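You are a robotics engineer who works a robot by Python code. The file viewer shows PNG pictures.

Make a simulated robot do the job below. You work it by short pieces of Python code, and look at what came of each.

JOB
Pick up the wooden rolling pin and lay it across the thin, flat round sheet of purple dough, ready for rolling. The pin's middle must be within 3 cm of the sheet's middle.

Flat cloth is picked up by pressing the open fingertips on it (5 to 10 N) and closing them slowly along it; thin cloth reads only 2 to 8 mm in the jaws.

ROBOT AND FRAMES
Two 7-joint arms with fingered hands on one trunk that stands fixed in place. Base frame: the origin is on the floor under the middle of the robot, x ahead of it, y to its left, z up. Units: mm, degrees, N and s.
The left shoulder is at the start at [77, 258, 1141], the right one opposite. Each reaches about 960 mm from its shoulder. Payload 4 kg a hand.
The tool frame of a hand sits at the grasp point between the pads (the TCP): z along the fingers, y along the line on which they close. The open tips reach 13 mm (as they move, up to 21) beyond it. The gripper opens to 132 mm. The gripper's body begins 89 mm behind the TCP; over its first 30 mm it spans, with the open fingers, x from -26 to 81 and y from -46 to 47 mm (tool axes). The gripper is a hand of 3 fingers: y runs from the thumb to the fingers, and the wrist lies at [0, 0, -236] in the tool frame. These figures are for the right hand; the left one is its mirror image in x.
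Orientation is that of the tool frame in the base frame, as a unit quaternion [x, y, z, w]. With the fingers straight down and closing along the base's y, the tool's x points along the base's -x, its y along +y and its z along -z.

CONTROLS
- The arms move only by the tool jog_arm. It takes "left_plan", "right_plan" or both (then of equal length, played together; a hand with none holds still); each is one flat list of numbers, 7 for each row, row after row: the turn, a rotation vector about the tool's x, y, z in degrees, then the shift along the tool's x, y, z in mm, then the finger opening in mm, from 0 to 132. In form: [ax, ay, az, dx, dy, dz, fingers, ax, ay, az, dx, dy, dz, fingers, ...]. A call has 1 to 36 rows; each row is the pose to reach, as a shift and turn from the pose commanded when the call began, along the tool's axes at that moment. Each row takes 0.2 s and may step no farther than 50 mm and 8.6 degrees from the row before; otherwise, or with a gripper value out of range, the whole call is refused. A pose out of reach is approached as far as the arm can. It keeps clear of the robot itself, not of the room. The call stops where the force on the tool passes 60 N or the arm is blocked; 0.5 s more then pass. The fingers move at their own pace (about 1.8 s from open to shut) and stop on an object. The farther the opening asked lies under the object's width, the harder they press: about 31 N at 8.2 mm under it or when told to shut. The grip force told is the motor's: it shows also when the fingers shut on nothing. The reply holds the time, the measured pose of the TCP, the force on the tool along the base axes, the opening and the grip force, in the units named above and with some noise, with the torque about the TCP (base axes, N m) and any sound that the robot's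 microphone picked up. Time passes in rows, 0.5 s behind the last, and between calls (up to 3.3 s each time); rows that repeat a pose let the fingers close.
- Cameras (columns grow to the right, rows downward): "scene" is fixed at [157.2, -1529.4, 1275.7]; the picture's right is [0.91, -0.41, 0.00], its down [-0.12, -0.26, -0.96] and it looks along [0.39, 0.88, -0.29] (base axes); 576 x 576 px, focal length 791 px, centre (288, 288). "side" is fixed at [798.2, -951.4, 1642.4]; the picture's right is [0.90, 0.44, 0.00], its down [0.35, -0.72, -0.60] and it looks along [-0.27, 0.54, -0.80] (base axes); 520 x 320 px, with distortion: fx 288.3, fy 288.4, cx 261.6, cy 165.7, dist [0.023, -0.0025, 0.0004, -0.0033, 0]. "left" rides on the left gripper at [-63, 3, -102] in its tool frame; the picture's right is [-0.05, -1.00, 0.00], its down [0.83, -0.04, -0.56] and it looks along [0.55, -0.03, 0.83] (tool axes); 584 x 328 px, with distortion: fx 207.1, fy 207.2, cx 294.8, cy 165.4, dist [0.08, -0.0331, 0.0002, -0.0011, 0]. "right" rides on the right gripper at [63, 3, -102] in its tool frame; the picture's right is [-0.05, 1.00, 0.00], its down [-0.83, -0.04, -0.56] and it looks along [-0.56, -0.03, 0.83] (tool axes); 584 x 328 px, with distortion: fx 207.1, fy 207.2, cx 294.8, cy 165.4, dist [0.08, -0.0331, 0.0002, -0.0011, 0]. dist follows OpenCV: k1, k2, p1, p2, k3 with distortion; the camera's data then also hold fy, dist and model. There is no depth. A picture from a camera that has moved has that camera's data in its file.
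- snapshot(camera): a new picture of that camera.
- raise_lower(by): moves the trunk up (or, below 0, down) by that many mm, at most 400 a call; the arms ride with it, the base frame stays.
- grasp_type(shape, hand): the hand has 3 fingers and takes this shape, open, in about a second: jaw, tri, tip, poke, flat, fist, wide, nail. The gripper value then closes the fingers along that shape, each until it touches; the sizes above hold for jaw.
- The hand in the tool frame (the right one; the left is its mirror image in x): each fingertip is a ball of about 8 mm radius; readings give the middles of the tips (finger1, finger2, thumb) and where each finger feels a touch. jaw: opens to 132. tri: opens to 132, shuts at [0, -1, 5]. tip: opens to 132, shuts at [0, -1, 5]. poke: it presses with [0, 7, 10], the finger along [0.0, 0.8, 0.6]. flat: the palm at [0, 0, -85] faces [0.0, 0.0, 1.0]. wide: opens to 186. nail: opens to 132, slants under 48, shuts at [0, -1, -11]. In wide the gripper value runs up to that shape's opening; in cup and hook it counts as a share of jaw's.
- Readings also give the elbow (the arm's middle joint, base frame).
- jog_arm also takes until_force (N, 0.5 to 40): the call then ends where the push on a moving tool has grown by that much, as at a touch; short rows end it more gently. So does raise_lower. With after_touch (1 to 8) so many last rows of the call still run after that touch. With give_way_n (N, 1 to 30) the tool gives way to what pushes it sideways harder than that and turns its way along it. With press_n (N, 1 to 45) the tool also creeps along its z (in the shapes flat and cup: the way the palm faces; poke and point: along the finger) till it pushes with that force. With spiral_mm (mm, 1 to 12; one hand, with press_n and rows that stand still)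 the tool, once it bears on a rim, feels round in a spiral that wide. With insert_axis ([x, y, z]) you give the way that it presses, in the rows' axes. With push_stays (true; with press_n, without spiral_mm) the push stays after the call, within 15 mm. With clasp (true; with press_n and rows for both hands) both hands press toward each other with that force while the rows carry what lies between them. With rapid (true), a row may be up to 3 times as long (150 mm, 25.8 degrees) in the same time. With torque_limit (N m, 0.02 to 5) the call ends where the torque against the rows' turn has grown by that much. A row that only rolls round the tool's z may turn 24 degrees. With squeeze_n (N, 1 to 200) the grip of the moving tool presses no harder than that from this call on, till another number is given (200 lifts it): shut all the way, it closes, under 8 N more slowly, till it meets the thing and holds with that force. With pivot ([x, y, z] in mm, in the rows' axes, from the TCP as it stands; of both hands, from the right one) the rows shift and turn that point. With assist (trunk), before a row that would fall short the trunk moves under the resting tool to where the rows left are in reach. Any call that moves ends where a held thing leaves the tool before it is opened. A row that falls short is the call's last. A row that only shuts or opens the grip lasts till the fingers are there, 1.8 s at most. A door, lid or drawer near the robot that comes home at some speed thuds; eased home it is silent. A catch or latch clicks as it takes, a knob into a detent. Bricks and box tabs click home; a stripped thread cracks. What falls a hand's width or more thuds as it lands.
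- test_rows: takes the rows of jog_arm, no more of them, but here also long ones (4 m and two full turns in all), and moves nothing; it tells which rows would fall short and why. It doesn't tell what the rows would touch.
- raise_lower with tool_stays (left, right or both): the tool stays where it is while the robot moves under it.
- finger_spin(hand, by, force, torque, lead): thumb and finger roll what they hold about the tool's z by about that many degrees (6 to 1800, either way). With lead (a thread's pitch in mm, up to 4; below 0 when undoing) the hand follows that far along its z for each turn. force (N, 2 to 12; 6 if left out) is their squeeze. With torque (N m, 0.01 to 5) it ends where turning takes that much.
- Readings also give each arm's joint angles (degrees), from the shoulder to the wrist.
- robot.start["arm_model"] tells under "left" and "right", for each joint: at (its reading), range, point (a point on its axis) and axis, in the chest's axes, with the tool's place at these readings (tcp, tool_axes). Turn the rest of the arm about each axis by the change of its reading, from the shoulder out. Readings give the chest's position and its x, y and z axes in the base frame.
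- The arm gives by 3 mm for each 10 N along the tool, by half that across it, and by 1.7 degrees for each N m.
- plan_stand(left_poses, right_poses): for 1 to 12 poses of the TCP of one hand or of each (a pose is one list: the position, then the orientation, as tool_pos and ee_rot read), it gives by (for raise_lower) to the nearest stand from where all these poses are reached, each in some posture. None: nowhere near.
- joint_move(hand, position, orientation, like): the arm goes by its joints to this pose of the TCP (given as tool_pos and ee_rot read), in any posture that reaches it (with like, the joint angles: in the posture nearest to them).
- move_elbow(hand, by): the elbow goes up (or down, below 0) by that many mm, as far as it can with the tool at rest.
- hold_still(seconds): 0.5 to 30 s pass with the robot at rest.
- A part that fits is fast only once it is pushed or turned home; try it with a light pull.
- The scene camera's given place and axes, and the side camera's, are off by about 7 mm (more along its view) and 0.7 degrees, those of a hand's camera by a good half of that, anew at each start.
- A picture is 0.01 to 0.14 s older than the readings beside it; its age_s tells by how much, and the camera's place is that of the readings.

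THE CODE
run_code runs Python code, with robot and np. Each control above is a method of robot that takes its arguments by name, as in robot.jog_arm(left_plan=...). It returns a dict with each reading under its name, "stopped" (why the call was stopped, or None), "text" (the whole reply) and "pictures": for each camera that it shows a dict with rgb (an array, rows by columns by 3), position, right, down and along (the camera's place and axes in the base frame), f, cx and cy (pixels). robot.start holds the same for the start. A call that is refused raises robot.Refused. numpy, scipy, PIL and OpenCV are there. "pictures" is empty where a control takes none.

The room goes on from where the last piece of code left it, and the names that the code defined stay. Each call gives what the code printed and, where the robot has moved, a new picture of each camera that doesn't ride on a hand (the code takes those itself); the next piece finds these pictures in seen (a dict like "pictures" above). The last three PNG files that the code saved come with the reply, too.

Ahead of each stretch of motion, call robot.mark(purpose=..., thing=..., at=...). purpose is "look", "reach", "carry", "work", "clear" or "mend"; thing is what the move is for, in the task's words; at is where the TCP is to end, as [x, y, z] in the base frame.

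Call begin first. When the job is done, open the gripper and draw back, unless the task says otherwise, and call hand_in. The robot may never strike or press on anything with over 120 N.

Request:
begin()

```text
The code runs in /workdir/runs/start0.
time_s: 0.0
left_tool_pos: [604.5, -18.0, 1106.5]
left_ee_rot: [-0.001, 1.0, 0.001, 0.0]
left_ft_force: [-1.1, -0.3, -0.1]
left_ft_torque: [0.01, 0.0, -0.01]
left_finger_gap: 132.0
left_gripper_force: 0.1
left_shape: jaw
left_fingertips: [[-11.6, 74.6, 4.4], [12.4, 73.7, 4.8], [0.2, -74.3, 3.9]]
left_joint angles: [107.0, 8.8, -65.9, 81.4, 91.6, -115.3, 164.1]
left_elbow: [413.4, 282.7, 1184.4]
right_tool_pos: [341.5, -503.1, 998.8]
right_ee_rot: [0.0, 1.0, 0.0, -0.002]
right_ft_force: [0.2, -0.5, 0.1]
right_ft_torque: [-0.01, 0.01, -0.01]
right_finger_gap: 131.7
right_gripper_force: 0.1
right_shape: jaw
right_fingertips: [[12.3, 73.6, 5.1], [-12.4, 73.5, 4.4], [-0.4, -75.2, 5.0]]
right_joint angles: [37.6, 141.0, -43.4, 120.8, -51.6, 65.0, 81.3]
right_elbow: [-12.9, -490.9, 1377.9]
trunk travel left (down, up): [-180.0, 282.0]
chest position: [41.6, -2.3, 1148.3]
chest axes: [[0.9786, 0.0006, -0.2059], [-0.0002, 1.0, 0.0018], [0.2059, -0.0018, 0.9786]]
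at 0 s; pictures: scene, side
```

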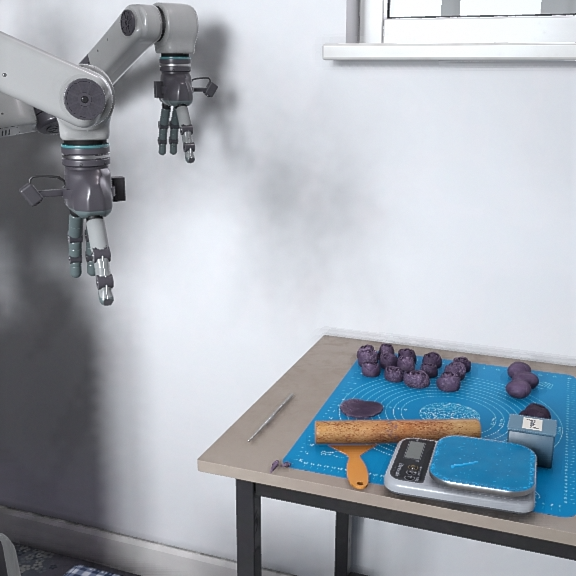

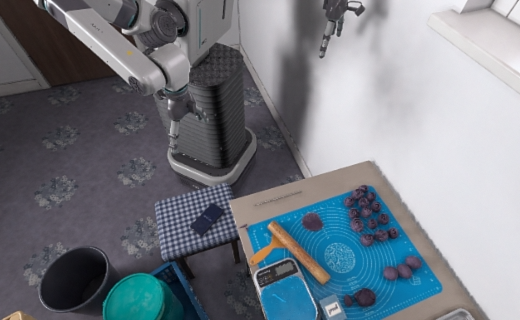

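```python
from PIL import Image
import cv2, json
print(robot.start.keys())
P=robot.start['pictures']
for k,v in P.items():
    print(k,{a:(b if a!='rgb' else b.shape) for a,b in v.items()})
def crop(p,box,s,name):
    im=Image.fromarray(p['rgb']).crop(box); im=im.resize((im.width*s,im.height*s),Image.BICUBIC); im.save(name)
crop(P['scene'],(260,320,576,540),4,'a.png')
crop(P['side'],(220,150,460,320),5,'b.png')
r=robot.snapshot(camera='right'); l=robot.snapshot(camera='left')
print(r.keys())
R0=r['pictures']['right']; L0=l['pictures']['left']
Image.fromarray(np.vstack([R0['rgb'],L0['rgb']])).resize((1168,1312),Image.BICUBIC).save('c.png')
print({a:b for a,b in R0.items() if a!='rgb'})
print(robot.start['arm_model'])
```

```text
dict_keys(['stopped', 'text', 'time_s', 'left_tool_pos', 'left_ee_rot', 'left_ft_force', 'left_ft_torque', 'left_finger_gap', 'left_gripper_force', 'left_shape', 'left_fingertips', 'left_joint angles', 'left_elbow', 'right_tool_pos', 'right_ee_rot', 'right_ft_force', 'right_ft_torque', 'right_finger_gap', 'right_gripper_force', 'right_shape', 'right_fingertips', 'right_joint angles', 'right_elbow', 'trunk travel left (down, up)', 'chest position', 'chest axes', 'pictures', 'arm_model'])
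scene {'position': array([  157.2, -1529.4,  1275.7]), 'right': array([ 0.9137, -0.4065,  0.    ]), 'down': array([-0.1163, -0.2614, -0.9582]), 'along': array([ 0.3895,  0.8754, -0.2861]), 'f': 791.3, 'cx': 288.0, 'cy': 288.0, 'age_s': 0.046, 'rgb': (576, 576, 3)}
right {'position': array([ 278. , -499. , 1100.2]), 'right': array([0.05  , 0.9988, 0.0021]), 'down': array([ 0.8313, -0.0428,  0.5542]), 'along': array([ 0.5536, -0.026 , -0.8324]), 'f': 207.1, 'cx': 294.8, 'cy': 165.4, 'fy': 207.2, 'dist': array([ 0.08  , -0.0331,  0.0002, -0.0011,  0.    ]), 'model': 'radial', 'age_s': 0.022, 'rgb': (328, 584, 3)}
left {'position': array([ 667.9,  -13.7, 1208.6]), 'right': array([ 0.0543, -0.9986, -0.0017]), 'down': array([-0.8303, -0.0462,  0.5553]), 'along': array([-0.5546, -0.0287, -0.8316]), 'f': 207.1, 'cx': 294.8, 'cy': 165.4, 'fy': 207.2, 'dist': array([ 0.08  , -0.0331,  0.0002, -0.0011,  0.    ]), 'model': 'radial', 'age_s': 0.038, 'rgb': (328, 584, 3)}
side {'position': array([ 798.2, -951.4, 1642.4]), 'right': array([0.8965, 0.4431, 0.    ]), 'down': array([ 0.355 , -0.7183, -0.5984]), 'along': array([-0.2651,  0.5365, -0.8012]), 'f': 288.3, 'cx': 261.6, 'cy': 165.7, 'fy': 288.4, 'dist': array([ 0.023 , -0.0025,  0.0004, -0.0033,  0.    ]), 'model': 'radial', 'age_s': 0.045, 'rgb': (320, 520, 3)}
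dict_keys(['stopped', 'text', 'taken', 'pictures'])
{'position': array([ 278. , -499. , 1100.2]), 'right': array([0.05  , 0.9988, 0.0021]), 'down': array([ 0.8313, -0.0428,  0.5542]), 'along': array([ 0.5536, -0.026 , -0.8324]), 'f': 207.1, 'cx': 294.8, 'cy': 165.4, 'fy': 207.2, 'dist': array([ 0.08  , -0.0331,  0.0002, -0.0011,  0.    ]), 'model': 'radial', 'age_s': 0.022}
{'left': {'at': [107.03, 8.81, -65.9, 81.37, 91.61, -115.3, 164.09], 'range': [[-66.0, 170.0], [-23.0, 147.0], [-147.0, 147.0], [2.0, 144.0], [-164.0, 164.0], [-115.0, 115.0], [-172.0, 172.0]], 'point': [[35.6, 186.8, -0.1], [35.7, 260.3, -0.2], [131.8, 275.9, 29.6], [356.6, 284.0, 112.8], [404.3, 189.6, 176.1], [504.4, -12.3, 308.7], [515.9, -12.5, 254.9]], 'axis': [[-0.0004, -1.0, 0.0018], [-0.2964, 0.0018, 0.9551], [-0.9439, -0.1533, -0.2926], [0.3301, -0.4052, -0.8525], [-0.1536, 0.8681, -0.4721], [-0.9403, -0.2753, -0.2002], [-0.209, 0.0025, 0.9779]], 'slides': [False, False, False, False, False, False, False], 'tcp': [553.8, -12.9, 77.6], 'tool_axes': [[-0.9779, -0.0013, -0.209], [-0.0008, 1.0, -0.0027], [0.209, -0.0025, -0.9779]]}, 'right': {'at': [37.56, 141.0, -43.44, 120.79, -51.62, 65.01, 81.32], 'range': [[-66.0, 170.0], [-23.0, 147.0], [-147.0, 147.0], [2.0, 144.0], [-164.0, 164.0], [-115.0, 115.0], [-172.0, 172.0]], 'point': [[35.5, -182.5, 0.6], [35.5, -256.1, 0.7], [-13.0, -320.1, 63.4], [-99.8, -486.2, 213.0], [15.7, -528.2, 204.4], [269.5, -498.7, 149.1], [281.0, -498.9, 95.3]], 'axis': [[-0.0004, -1.0, 0.0018], [-0.7905, -0.0008, -0.6125], [-0.4763, -0.628, 0.6155], [0.2639, 0.5656, 0.7813], [0.9643, -0.1377, -0.226], [0.148, 0.9886, 0.029], [0.2086, -0.0025, -0.978]], 'slides': [False, False, False, False, False, False, False], 'tcp': [318.8, -499.3, -82.1], 'tool_axes': [[-0.978,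 -0.0001, -0.2086], [0.0004, 1.0, -0.0025], [0.2086, -0.0025, -0.978]]}}
at 0 s; pictures: a.png, b.png, c.png
```

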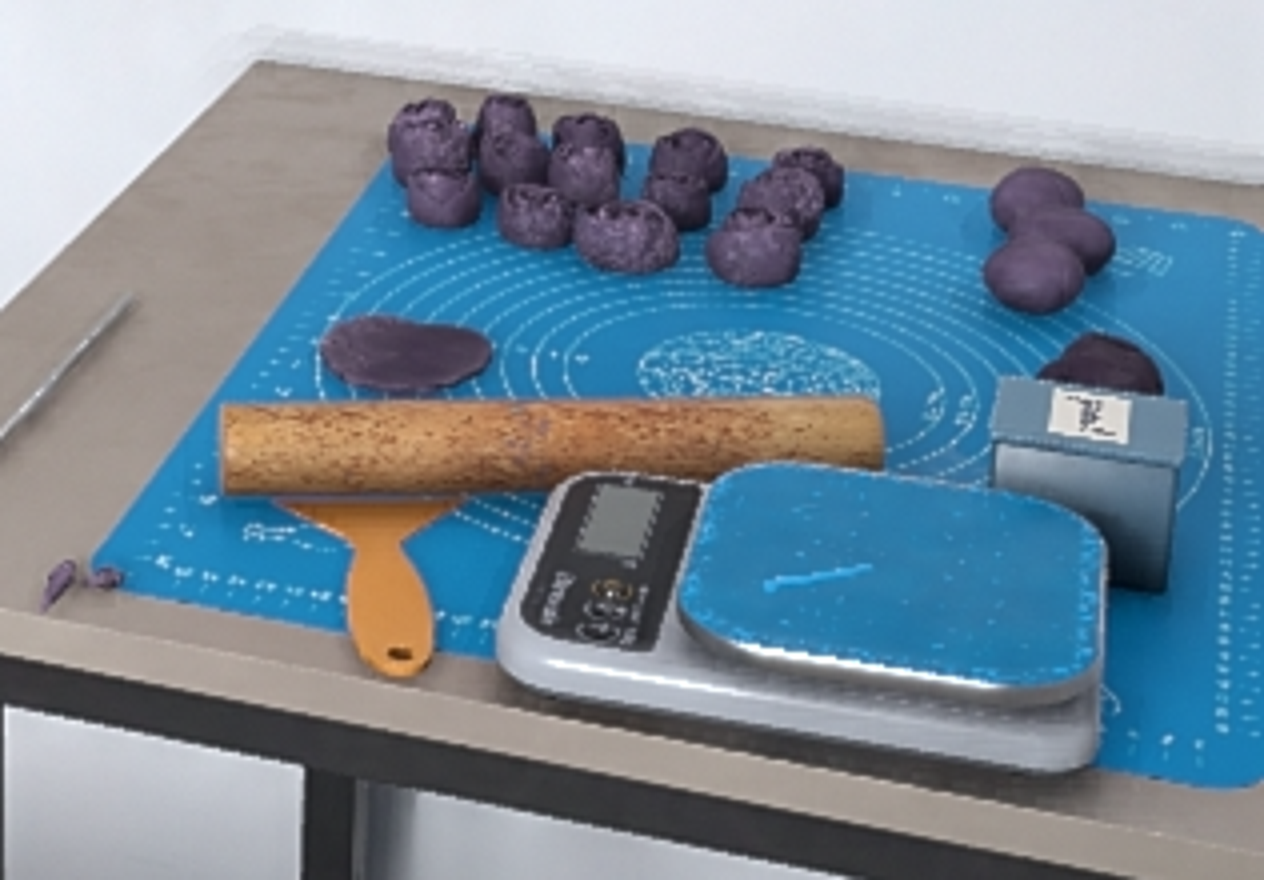

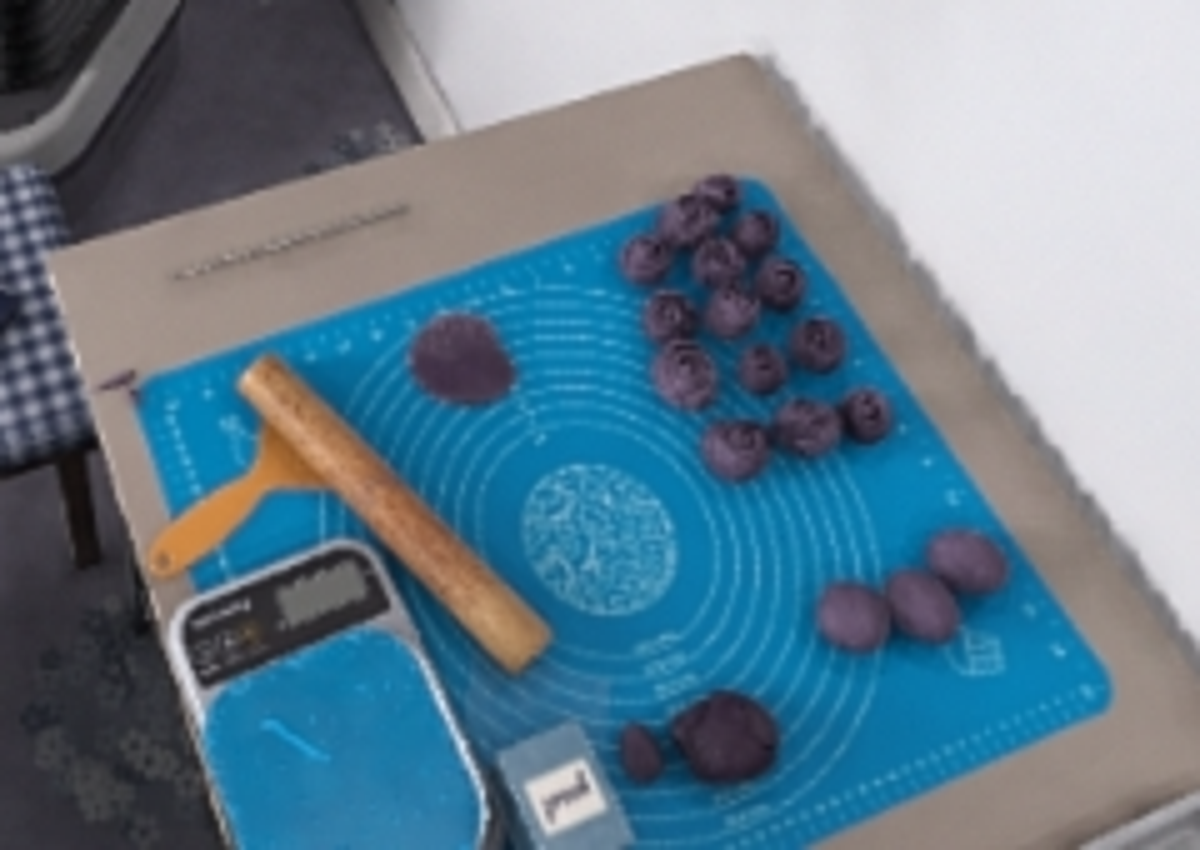

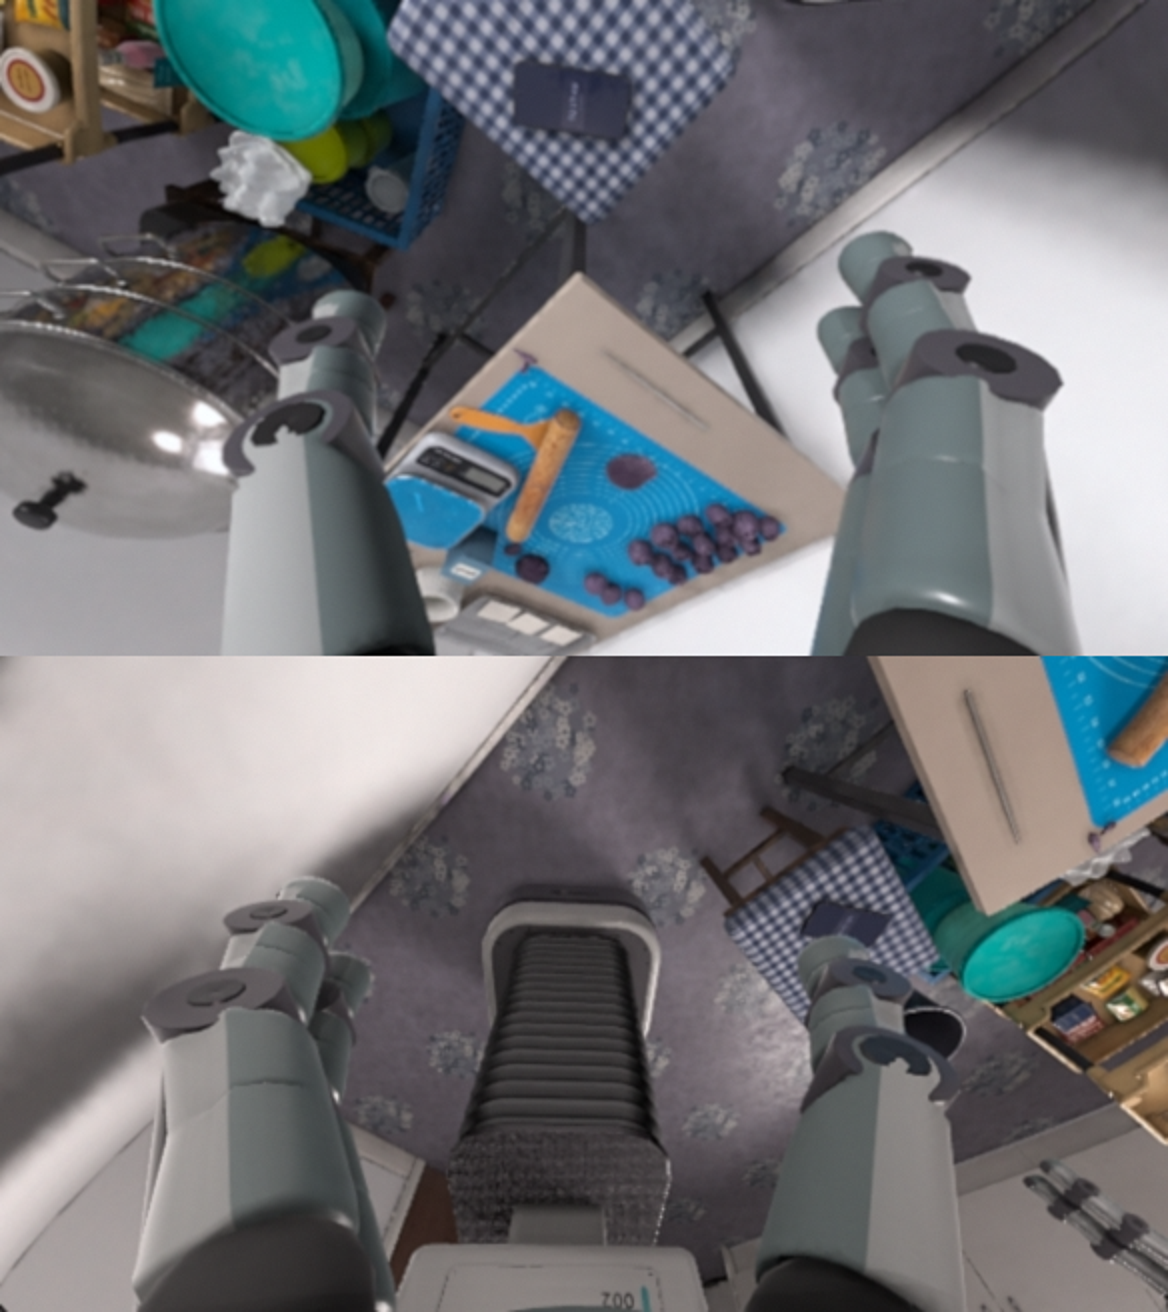

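```python
def ray(p,u,v):
    K=np.array([[p['f'],0,p['cx']],[0,p.get('fy',p['f']),p['cy']],[0,0,1.]])
    d=np.array(p.get('dist',np.zeros(5)),float)
    x,y=cv2.undistortPoints(np.array([[[u,v]]],float),K,d)[0,0]
    r=x*np.array(p['right'])+y*np.array(p['down'])+np.array(p['along'])
    return np.array(p['position'],float),r/np.linalg.norm(r)
def proj(p,X):
    X=np.atleast_2d(X)-p['position']
    c=np.stack([X@p['right'],X@p['down'],X@p['along']],1)
    K=np.array([[p['f'],0,p['cx']],[0,p.get('fy',p['f']),p['cy']],[0,0,1.]])
    return cv2.projectPoints(c,np.zeros(3),np.zeros(3),K,np.array(p.get('dist',np.zeros(5)),float))[0][:,0]
def tri(obs):
    A=np.zeros((3,3));b=np.zeros(3);rs=[ray(*o) for o in obs]
    for o,d in rs:
        M=np.eye(3)-np.outer(d,d);A+=M;b+=M@o
    X=np.linalg.solve(A,b)
    return X.round(1),[round(float(np.linalg.norm(np.cross(X-o,d))),1) for o,d in rs]
def onz(p,u,v,z):
    o,d=ray(p,u,v);return o+d*(z-o[2])/d[2]
SC=lambda x,y:(P['scene'],260+x/4,320+y/4)
SD=lambda x,y:(P['side'],220+x/5,150+y/5)
RT=lambda x,y:(R0,x/2,y/2)
LT=lambda x,y:(L0,x/2,(y-656)/2)
print('sheet',tri([SC(406,353),SD(462,359),RT(631,470)]))
print('pin end A',tri([SC(222,450),SD(255,373),RT(568,418),LT(1122,752)]))
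print('pin end B',tri([SC(884,437),SD(530,655),RT(517,536)]))
print('table corner',tri([(P['scene'],198,459),SD(48,250),RT(579,272),LT(988,912)]))
print('table corner2',tri([SC(257,60),SD(745,54)]))
print('mat corner',tri([SC(92,565),SD(138,385),RT(530,367),LT(1094,822)]))
print('mat ctr',tri([SC(760,378),SD(600,540),RT(581,523)]))
print('scraper hole',tri([SC(400,654),SD(162,558),RT(458,412)]))
crop(R0,(180,160,420,328),5,'a.png')
```

```text
sheet (array([ 764. , -468.4,  711.1]), [8.4, 4.4, 10.5])
pin end A (array([ 645.8, -546.6,  724.5]), [7.9, 10.4, 9.2, 9.2])
pin end B (array([ 871.9, -643.9,  733. ]), [10.3, 7.0, 14.1])
table corner (array([ 462.9, -522. ,  705.9]), [4.9, 10.0, 4.4, 10.0])
table corner2 (array([875.9, -98.8, 694.4]), [3.2, 3.2])
mat corner (array([ 575.1, -584.5,  708.3]), [6.5, 11.5, 9.5, 9.9])
mat ctr (array([ 888.1, -546.9,  709.3]), [8.0, 3.9, 11.0])
scraper hole (array([ 640.3, -686.3,  713. ]), [5.9, 5.4, 8.6])
at 0 s; pictures: a.png
```

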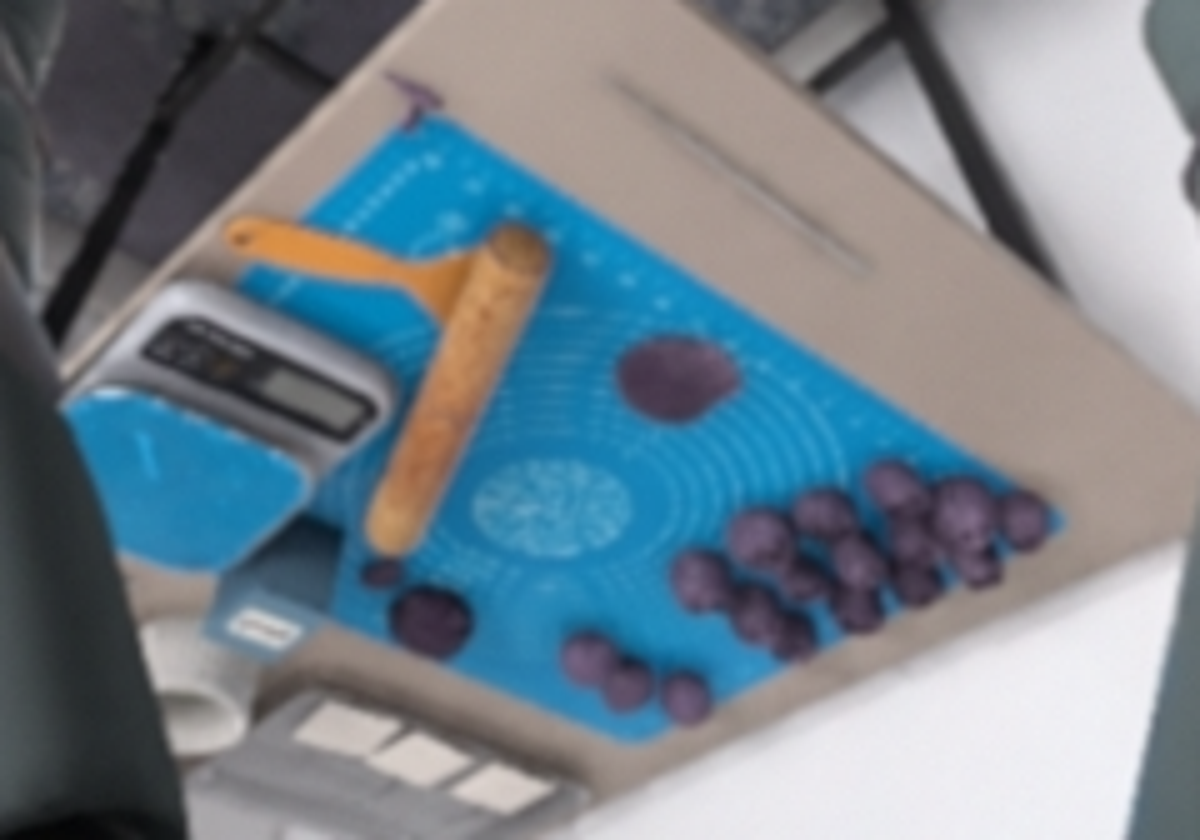

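```python
from scipy.spatial.transform import Rotation as Rot
def toolR(yaw,tilt=0,roll=0):
    # fingers down, tool x along -(pin axis); tilt: fingers lean outward along the pin axis
    return Rot.from_euler('z',yaw,degrees=True)*Rot.from_euler('y',-tilt,degrees=True)*Rot.from_euler('x',roll,degrees=True)*Rot.from_quat([0,1,0,0])
for tilt in [0,10,20,30]:
    q=toolR(-23,tilt).as_quat()
    poses=[[759,-595,725,*q],[759,-595,800,*q],[764,-468,728,*q],[764,-468,800,*q]]
    r=robot.plan_stand(right_poses=[[float(a) for a in p] for p in poses])
    print(tilt,toolR(-23,tilt).as_matrix()[:,2].round(2),r['text'])
crop(P['scene'],(40,80,240,320),5,'a.png')
crop(P['side'],(140,0,380,170),5,'b.png')
crop(L0,(420,0,584,140),7,'c.png')
S=robot.start
for h in ['left','right']:
    Rm=Rot.from_quat(S[h+'_ee_rot']);T=Rm.apply(S[h+'_fingertips'])+S[h+'_tool_pos']
    print(h,T.round(1)); print((proj(P['scene'],T)-[40,80])*5,(proj(P['side'],T)-[140,0])*5)
```

```text
0 [ 0.  0. -1.] by: None
10 [ 0.16 -0.07 -0.98] by: -100.0
20 [ 0.31 -0.13 -0.94] by: -100.0
30 [ 0.46 -0.2  -0.87] by: -100.0
left [[ 616.    56.6 1102.2]
 [ 592.    55.7 1101.8]
 [ 604.4  -92.3 1102.5]]
[[687.99754457 301.56793418]
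 [631.49194519 305.37451566]
 [771.31948708 341.33592711]] [[1007.89269747  169.0120927 ]
 [ 974.62932749  162.28383777]
 [ 923.66065278  273.51302208]]
right [[ 329.2 -429.5  993.7]
 [ 353.9 -429.6  994.4]
 [ 341.9 -578.3  993.8]]
[[ 206.89111347  906.93004544]
 [ 295.41429047  895.94959702]
 [ 364.98806298 1040.0893612 ]] [[311.65357393 588.7465852 ]
 [344.3674415  600.3536486 ]
 [188.05117951 756.46835742]]
at 0 s; pictures: scene, side, a.png, b.png, c.png
```

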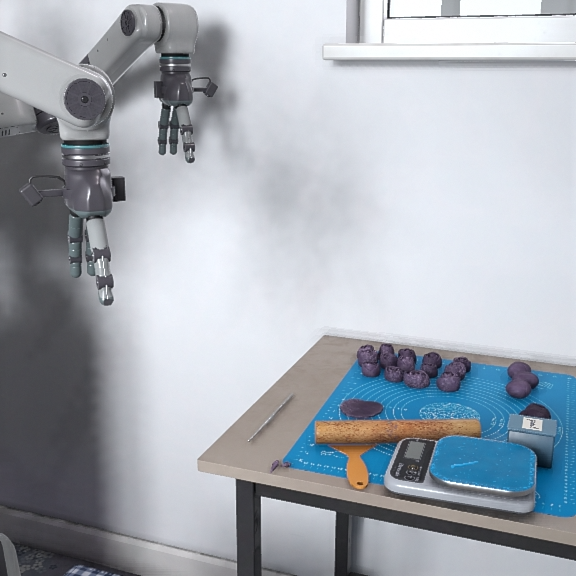

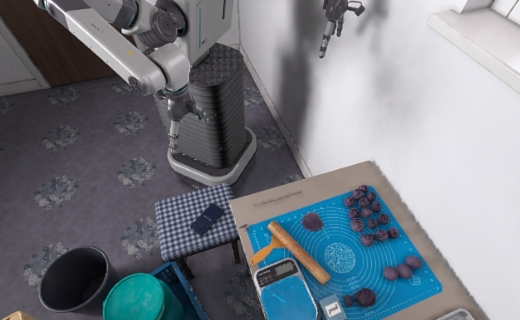

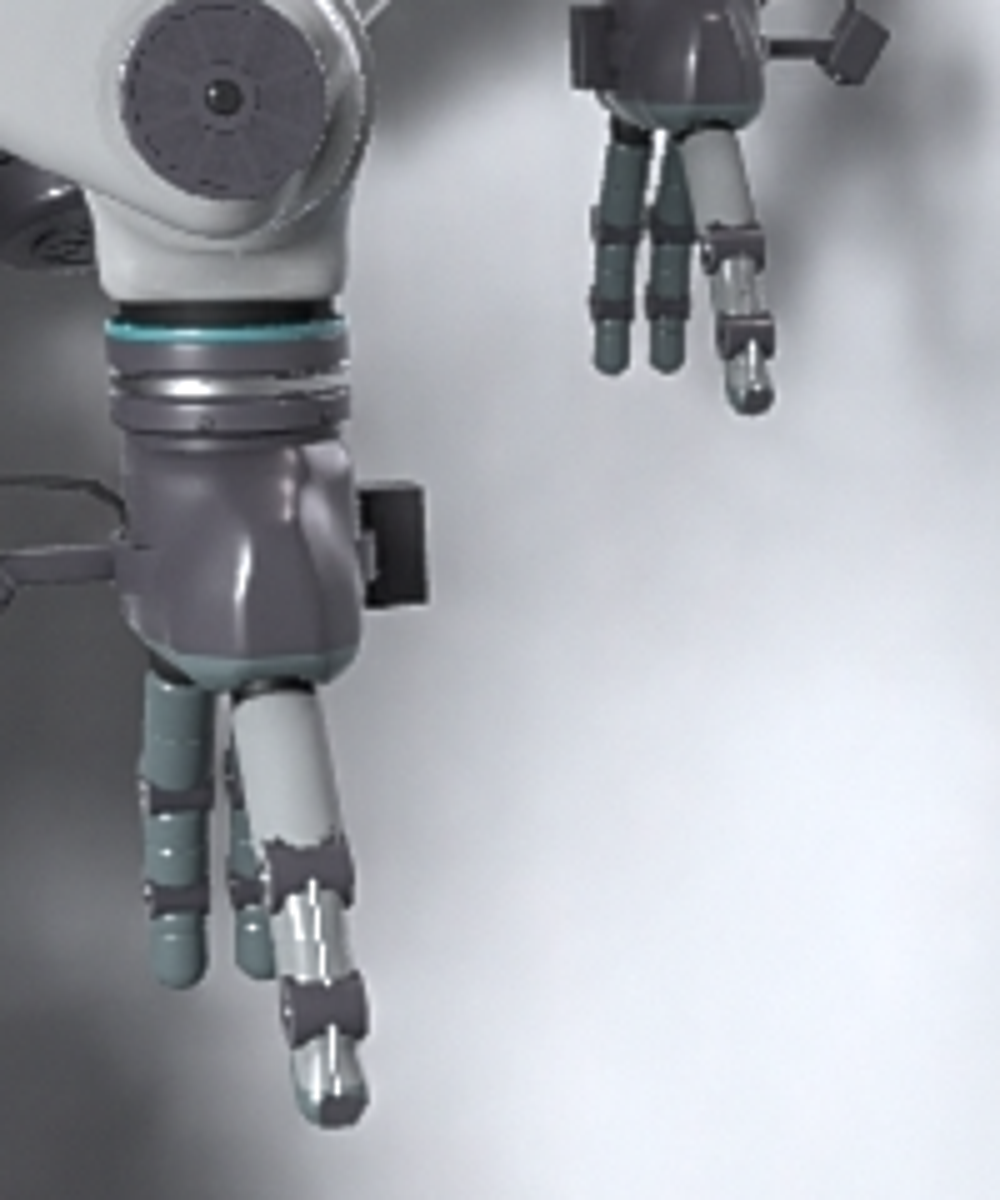

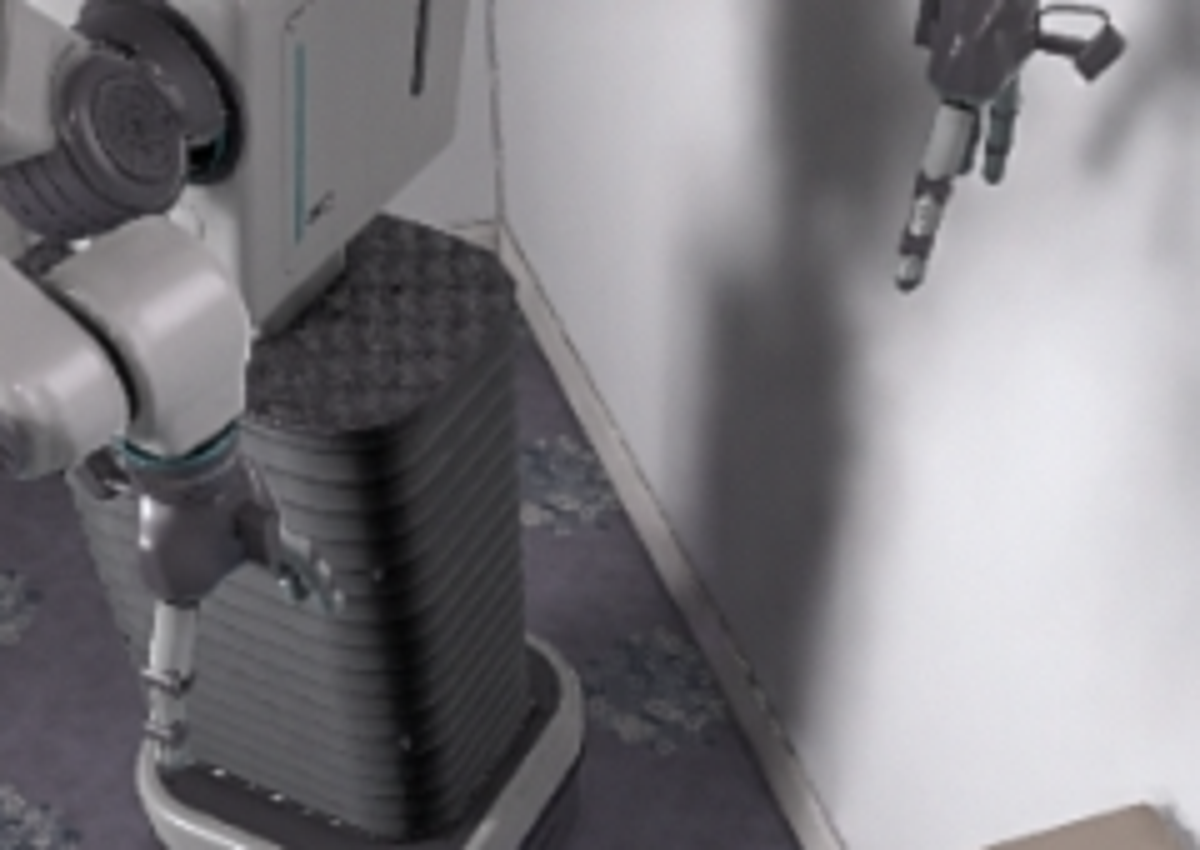

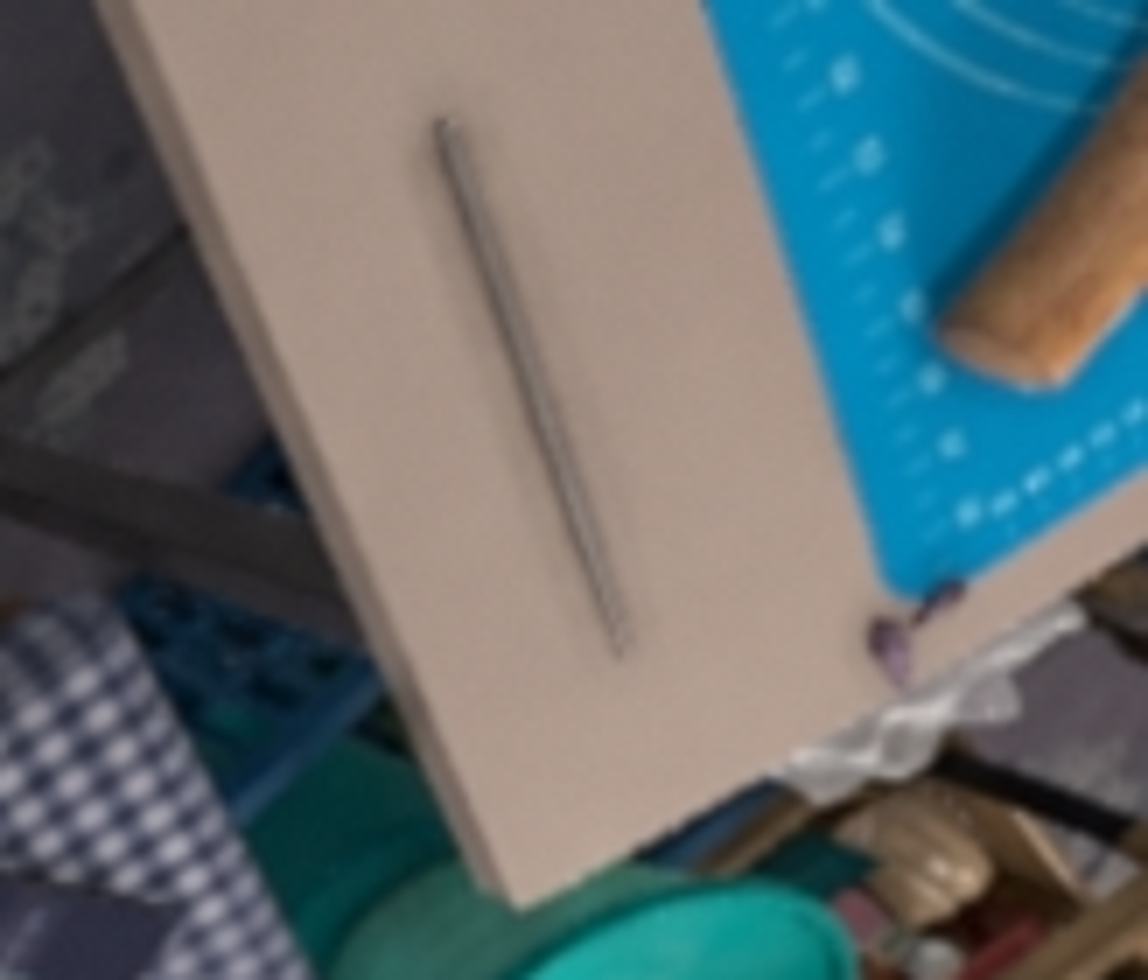

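```python
from scipy.optimize import least_squares
def adj(p,e):
    q=dict(p);Rr=Rot.from_rotvec(np.radians(e[3:6]))
    q['position']=p['position']+e[:3]
    for k in ['right','down','along']: q[k]=Rr.apply(p[k])
    return q
cams={'sc':P['scene'],'sd':P['side'],'r':R0,'l':L0}
sig={'sc':(7,.6),'sd':(7,.6),'r':(3,.4),'l':(3,.4)}
TL=Rot.from_quat(S['left_ee_rot']).apply(S['left_fingertips'])+S['left_tool_pos']
TR=Rot.from_quat(S['right_ee_rot']).apply(S['right_fingertips'])+S['right_tool_pos']
a_=lambda x,y:('sc',40+x/5,80+y/5); b_=lambda x,y:('sd',140+x/5,y/5)
known=[(TL[0],a_(667,355)),(TL[1],a_(611,357)),(TL[2],a_(750,392)),(TR[0],a_(179,962)),(TR[1],a_(261,953)),(TR[2],a_(333,1095)),
 (TL[0],b_(993,172)),(TL[2],b_(908,277)),(TR[0],b_(297,587)),(TR[1],b_(331,598)),(TR[2],b_(170,757))]
sc=lambda x,y:('sc',260+x/4,320+y/4); sd=lambda x,y:('sd',220+x/5,150+y/5); rr=lambda x,y:('r',180+x/5,160+y/5); ll=lambda x,y:('l',420+x/7,y/7)
pts={'sheet':[sc(406,353),sd(462,359),rr(677,379)],
'A':[sc(222,450),sd(255,371),rr(518,250),ll(998,355)],
'B':[sc(884,437),sd(530,655),rr(391,533)],
'tc':[('sc',198,459),sd(48,250),('r',289.5,136),ll(522,910)],
'tc2':[sc(257,60),sd(745,54)],
'mc':[sc(92,565),sd(138,385),rr(432,113),ll(895,597)],
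'mctr':[sc(760,378),sd(600,540),rr(552,508)],
'hole':[sc(400,654),sd(162,558),rr(243,238)],
'stick1':[sc(131,295),sd(409,208),rr(866,268),ll(445,120)],
'stick2':[('sc',248.5,441.5),sd(175,276),rr(612,75),ll(624,655)],
'ball1':[sc(1033,273),sd(853,616),rr(590,658)],
'ball2':[sc(1037,200),sd(966,562),rr(686,697)],
'rose':[sc(753,250),sd(735,450),rr(701,579)],
'label':[sc(1090,416),sd(565,795),rr(265,628)],
}
def BA(cams,pts,known,sig):
    ck=list(cams);pk=list(pts)
    x0=np.r_[np.zeros(6*len(ck)),np.concatenate([tri([(cams[c],u,v) for c,u,v in pts[k]])[0] for k in pk])]
    def f(x):
        C={c:adj(cams[c],x[6*i:6*i+6]) for i,c in enumerate(ck)};o=[]
        for i,c in enumerate(ck): o+=list(x[6*i:6*i+3]/sig[c][0])+list(x[6*i+3:6*i+6]/sig[c][1])
        X=x[6*len(ck):].reshape(-1,3)
        for Xk,k in zip(X,pk):
            for c,u,v in pts[k]: o+=list((proj(C[c],Xk)[0]-[u,v])/.6)
        for Xk,(c,u,v) in known: o+=list((proj(C[c],Xk)[0]-[u,v])/.6)
        return np.array(o)
    s=least_squares(f,x0,loss='soft_l1')
    C={c:adj(cams[c],s.x[6*i:6*i+6]) for i,c in enumerate(ck)}
    print(s.x[:6*len(ck)].reshape(-1,6).round(2),np.sqrt(np.mean(s.fun**2)))
    X=dict(zip(pk,s.x[6*len(ck):].reshape(-1,3)))
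    for k in X: print(k,X[k].round(1))
    return C,X
C,X=BA(cams,pts,known,sig)
d=X['B']-X['A'];print('mid',(X['A']+X['B'])/2,'len',np.linalg.norm(d),'yaw',np.degrees(np.arctan2(d[1],d[0])))
```

```text
[[ 6.94  1.6   0.65  0.66 -0.16 -0.11]
 [ 6.21  1.61  1.21  0.2  -0.32  0.04]
 [ 1.61 -2.39 -0.72  0.01  0.05 -0.04]
 [-0.7  -0.22  0.84 -0.35 -0.01 -0.24]] 0.7618894259848414
sheet [ 771.3 -467.7  719.8]
A [ 647.8 -546.7  736.1]
B [ 880.  -642.6  737.3]
tc [ 468.2 -521.2  718.4]
tc2 [ 882.6 -107.5  717.6]
mc [ 577.8 -581.3  718.5]
mctr [ 894.5 -545.5  717.3]
hole [ 647.7 -684.7  721.7]
stick1 [ 690.3 -369.1  720.1]
stick2 [ 557.  -500.1  719.7]
ball1 [1048.  -528.   730.3]
ball2 [1105.3 -461.7  730.4]
rose [ 956.  -452.4  728.4]
label [ 914.1 -715.4  771.2]
mid [ 763.90445319 -594.60343796  736.69974852] len 251.18014411099486 yaw -22.445730636873204
at 0 s; pictures: none, as the robot has not moved
```

```python
def ortho(p,z,x0=560,x1=1000,y0=-780,y1=-340,s=2):
    xs=np.arange(x0,x1,1/s);ys=np.arange(y1,y0,-1/s)
    G=np.stack(np.meshgrid(xs,ys),-1);G=np.concatenate([G,np.full(G.shape[:2]+(1,),z)],-1)
    uv=proj(p,G.reshape(-1,3)).reshape(G.shape[:2]+(2,)).astype(np.float32)-.5
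    im=cv2.remap(p['rgb'],uv[...,0],uv[...,1],cv2.INTER_CUBIC)
    for x in range(int(np.ceil(x0/50)*50),x1,50):
        cv2.line(im,((x-x0)*s,0),((x-x0)*s,12),(255,255,0),1);cv2.putText(im,str(x),((x-x0)*s+2,24),0,.45,(255,255,0),1)
        for y in range(int(np.ceil(y0/50)*50),y1,50): cv2.circle(im,((x-x0)*s,(y1-y)*s),1,(255,255,0),-1)
    for y in range(int(np.ceil(y0/50)*50),y1,50):
        cv2.putText(im,str(y),(2,(y1-y)*s),0,.45,(255,255,0),1)
    return im
Image.fromarray(np.hstack([ortho(C['sd'],736),ortho(C['r'],736)])).save('a.png')
Image.fromarray(np.hstack([ortho(C['sd'],720),ortho(C['sc'],720)])).save('b.png')
T=lambda o:tri([(C[c],u,v) for c,u,v in o])
print('display',T([sc(620,518),sd(322,593),rr(313,403)]))
print('panel corner',T([sc(575,478),sd(350,546),rr(375,403)]))
print('plate mark',T([sc(818,575),sd(295,740),rr(148,440)]))
```

```text
display (array([ 749. , -664.7,  742.1]), [0.8, 0.9, 1.2])
panel corner (array([ 752.2, -631. ,  741.9]), [1.5, 0.9, 0.9])
plate mark (array([ 767.7, -751.9,  753.3]), [4.3, 1.2, 5.1])
at 0 s; pictures: a.png, b.png
```

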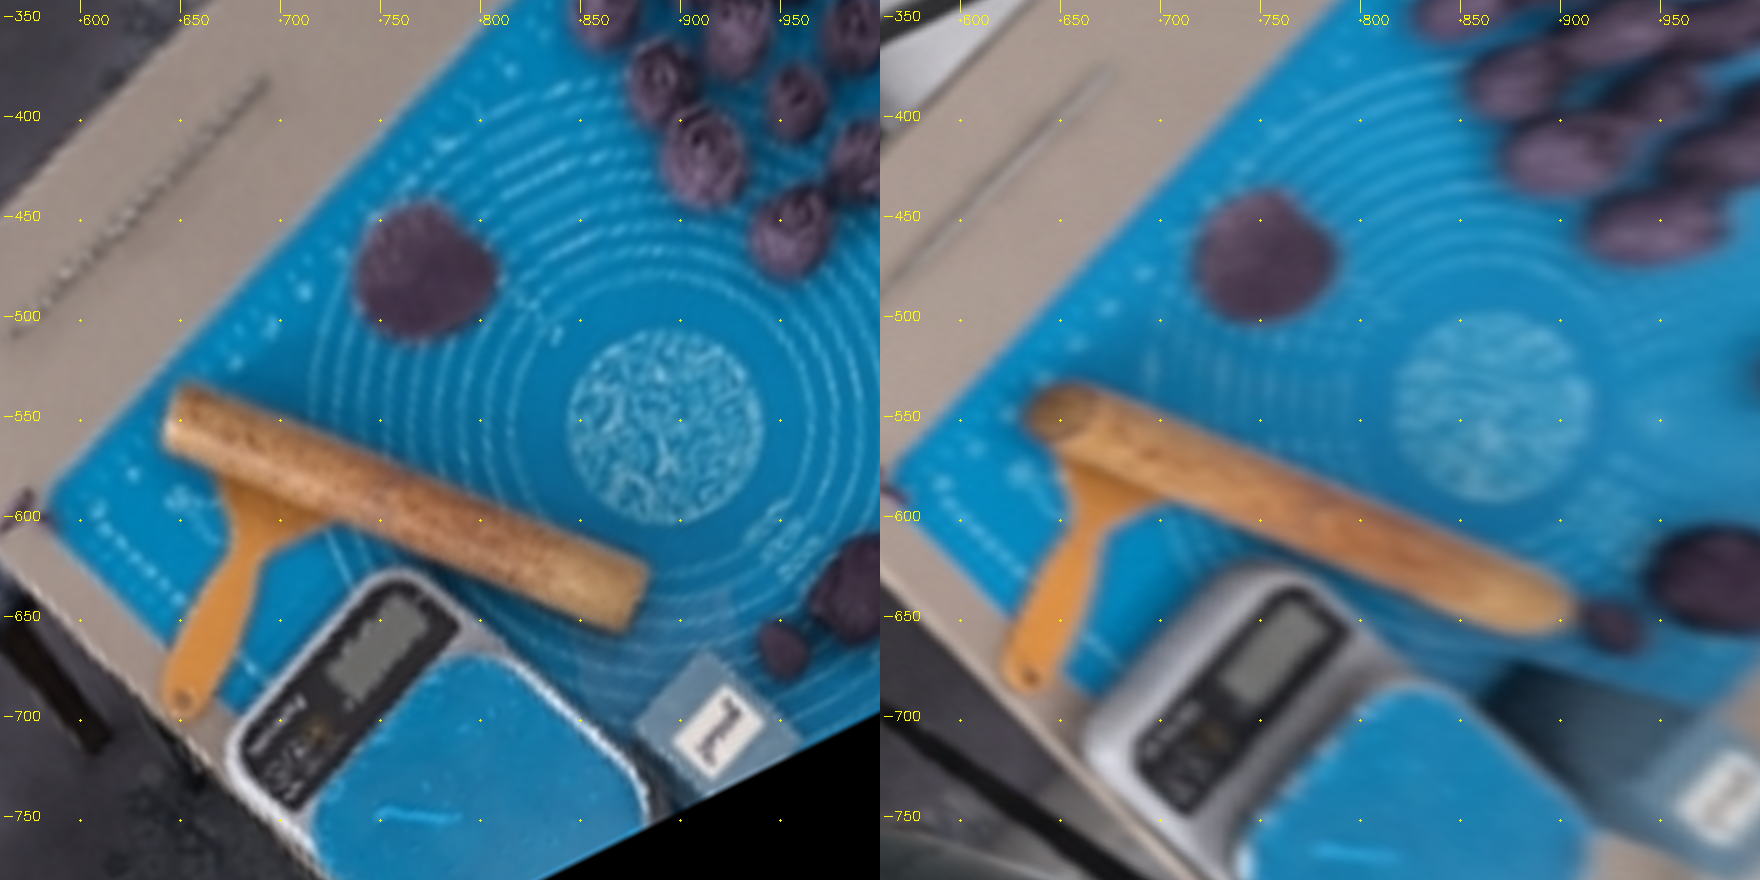

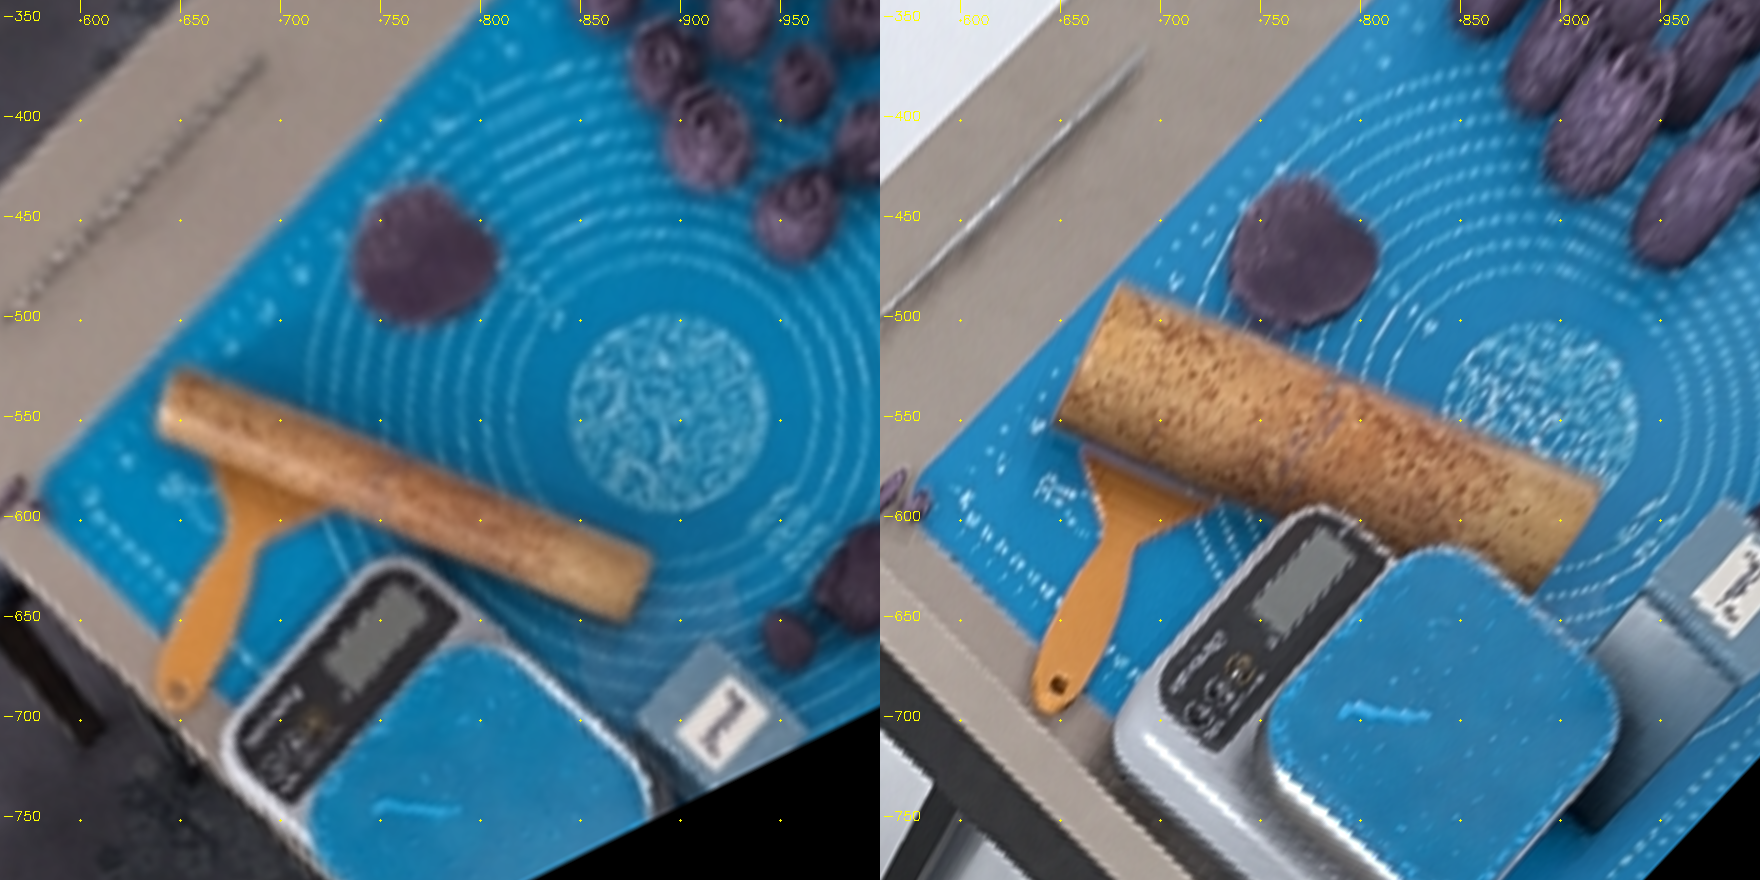

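```python
from scipy.spatial.transform import Slerp
def rel(p0,R0_,p,R,g):
    return [float(a) for a in [*np.degrees((R0_.inv()*R).as_rotvec()),*R0_.inv().apply(np.array(p)-p0),g]]
p0=np.array(S['right_tool_pos']);Rc=Rot.from_quat(S['right_ee_rot'])
mid=(X['A']+X['B'])/2; yaw=-22.4; u=np.array([np.cos(np.radians(yaw)),np.sin(np.radians(yaw)),0]); n=np.array([-u[1],u[0],0])
G=mid-26*u; G[2]=745
for tilt in [8,12,15,20]:
    R=toolR(yaw,tilt)
    rows=rel(p0,Rc,G+[0,0,80]-25*u,R,60)+rel(p0,Rc,G,R,60)+rel(p0,Rc,G+[0,0,50],R,60)+rel(p0,Rc,[746,-463,795],toolR(-10,tilt),60)+rel(p0,Rc,[746,-463,748],toolR(-10,tilt),60)
    print(tilt,robot.test_rows(right_plan=rows)['text'])
    print('   ',robot.plan_stand(right_poses=[[float(a) for a in [*G,*R.as_quat()]]])['text'])
# wall: top of the skirting board in side and left pictures, floor line
for uv in [(240+3,48),(270,107),(305,168)]: print('side',onz(C['sd'],*uv,0).round(),onz(C['sd'],*uv,80).round())
for uv in [(350,170),(520,45)]: print('right',onz(C['r'],*uv,0).round(),onz(C['r'],*uv,80).round())
print('sill',tri([(C['sc'],323,45),(C['sd'],432,17)]))
```

```text
8 right hand would fall short: row 2 (row 2: joint 4 at its end (1 is at the shoulder); short by 11.0 mm and 0.0 degrees; another posture of the arm reaches the last pose; with assist the robot looks for a place from which the rows are in reach)
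right fingertips at the last pose, as now bent (base frame): [[747.0, -387.0, 744.0], [771.0, -391.0, 747.0], [733.0, -536.0, 747.0]]
    by: -100.0
12 every row is in reach
right fingertips at the last pose, as now bent (base frame): [[748.0, -387.0, 743.0], [771.0, -391.0, 748.0], [733.0, -536.0, 747.0]]
    by: -100.0
15 every row is in reach
right fingertips at the last pose, as now bent (base frame): [[748.0, -387.0, 743.0], [771.0, -391.0, 749.0], [733.0, -536.0, 747.0]]
    by: -100.0
20 every row is in reach
right fingertips at the last pose, as now bent (base frame): [[749.0, -387.0, 742.0], [771.0, -391.0, 750.0], [734.0, -536.0, 747.0]]
    by: -100.0
side [-563. 1413.    0.] [-497. 1298.   80.]
side [ 59. 740.   0.] [ 95. 657.  80.]
side [553. 276.   0.] [565. 217.  80.]
right [1063. -183.    0.] [1006. -206.   80.]
right [418. 502.   0.] [408. 429.  80.]
sill (array([ 859.7, -138.8, 1304.5]), [2.8, 2.8])
at 0 s; pictures: scene, side
```

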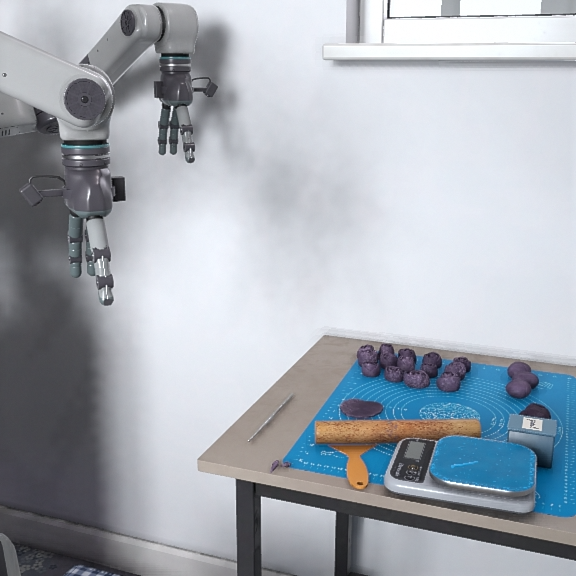

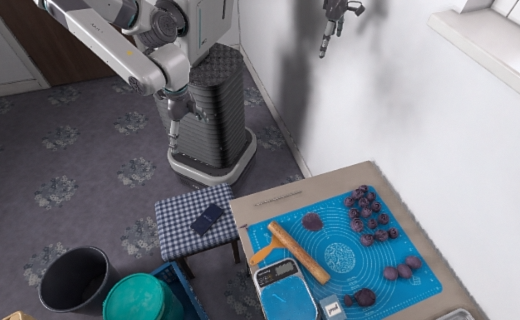

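```python
cmd={'p':p0.copy(),'R':Rc,'g':132.}
def path(ctrl,R1,g1,N,gfrac=1.0):
    # Bezier from the commanded pose, eased at both ends
    pts_=[cmd['p']]+[np.array(c,float) for c in ctrl]
    def bez(t):
        q=list(pts_)
        while len(q)>1: q=[a*(1-t)+b*t for a,b in zip(q[:-1],q[1:])]
        return q[0]
    ts=np.linspace(0,1,400);B=np.array([bez(t) for t in ts]);L=np.r_[0,np.cumsum(np.linalg.norm(np.diff(B,axis=0),axis=1))]
    sl=Slerp([0,1],Rot.concatenate([cmd['R'],R1]));rows=[]
    for i in range(1,N+1):
        s=.5-.5*np.cos(np.pi*i/N)
        rows+=rel(cmd['p'],cmd['R'],bez(np.interp(s*L[-1],L,ts)),sl(min(s,1)),cmd['g']+(g1-cmd['g'])*min(1,i/N/gfrac))
    return rows
def go(ctrl,R1,g1,N,gfrac=1.0,**kw):
    r=robot.jog_arm(right_plan=path(ctrl,R1,g1,N,gfrac),**kw)
    if r['stopped']: cmd.update(p=np.array(r['right_tool_pos']),R=Rot.from_quat(r['right_ee_rot']),g=g1)
    else: cmd.update(p=np.array(ctrl[-1],float),R=R1,g=g1)
    return r
def show(r):
    print('stopped',r['stopped']);print('\n'.join(l for l in r['text'].split('\n') if not l.startswith('left')))
    print('tips',(Rot.from_quat(r['right_ee_rot']).apply(r['right_fingertips'])+r['right_tool_pos']).round(1))
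tilt=16;Rg=toolR(yaw,tilt);zt=Rg.as_matrix()[:,2]
pre=G-70*zt
robot.mark(purpose='reach',thing='wooden rolling pin',at=[float(a) for a in pre])
print(robot.test_rows(right_plan=path([pre-110*zt-40*u,pre],Rg,56,18))['text'])
r=go([pre-110*zt-40*u,pre],Rg,56,18,.85);show(r);print(pre)
R1=robot.snapshot(camera='right')['pictures']['right']
crop(R1,(0,0,584,328),3,'a.png')
```

```text
every row is in reach
right fingertips at the last pose, as now bent (base frame): [[740.0, -504.0, 807.0], [761.0, -513.0, 813.0], [694.0, -646.0, 811.0]]
stopped None
time_s: 4.9
right_tool_pos: [721.3, -576.1, 815.4]
right_ee_rot: [0.191, 0.971, -0.028, 0.138]
right_ft_force: [-0.2, 0.1, 0.0]
right_ft_torque: [0.0, -0.01, -0.04]
right_finger_gap: 55.3
right_gripper_force: 0.1
right_shape: jaw
right_fingertips: [[12.0, 36.1, 4.0], [-11.8, 36.2, 5.2], [0.6, -37.5, 3.5]]
right_joint angles: [-56.4, 135.2, 17.0, 52.3, -38.5, 44.9, 95.8]
right_elbow: [318.0, -494.0, 1202.8]
right joints allow a turn about the tool's z of: [90.0, -270.0]
trunk travel left (down, up): [-180.0, 282.0]
chest position: [44.5, -3.5, 1147.7]
chest axes: [[0.9781, 0.0004, -0.208], [0.0, 1.0, 0.002], [0.208, -0.0019, 0.9781]]
tips [[ 725.3 -538.8  808.2]
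 [ 746.8 -547.4  813.6]
 [ 707.5 -611.   811.9]]
[ 722.02749663 -577.34300201  812.28831872]
at 5 s; pictures: scene, side, a.png
```

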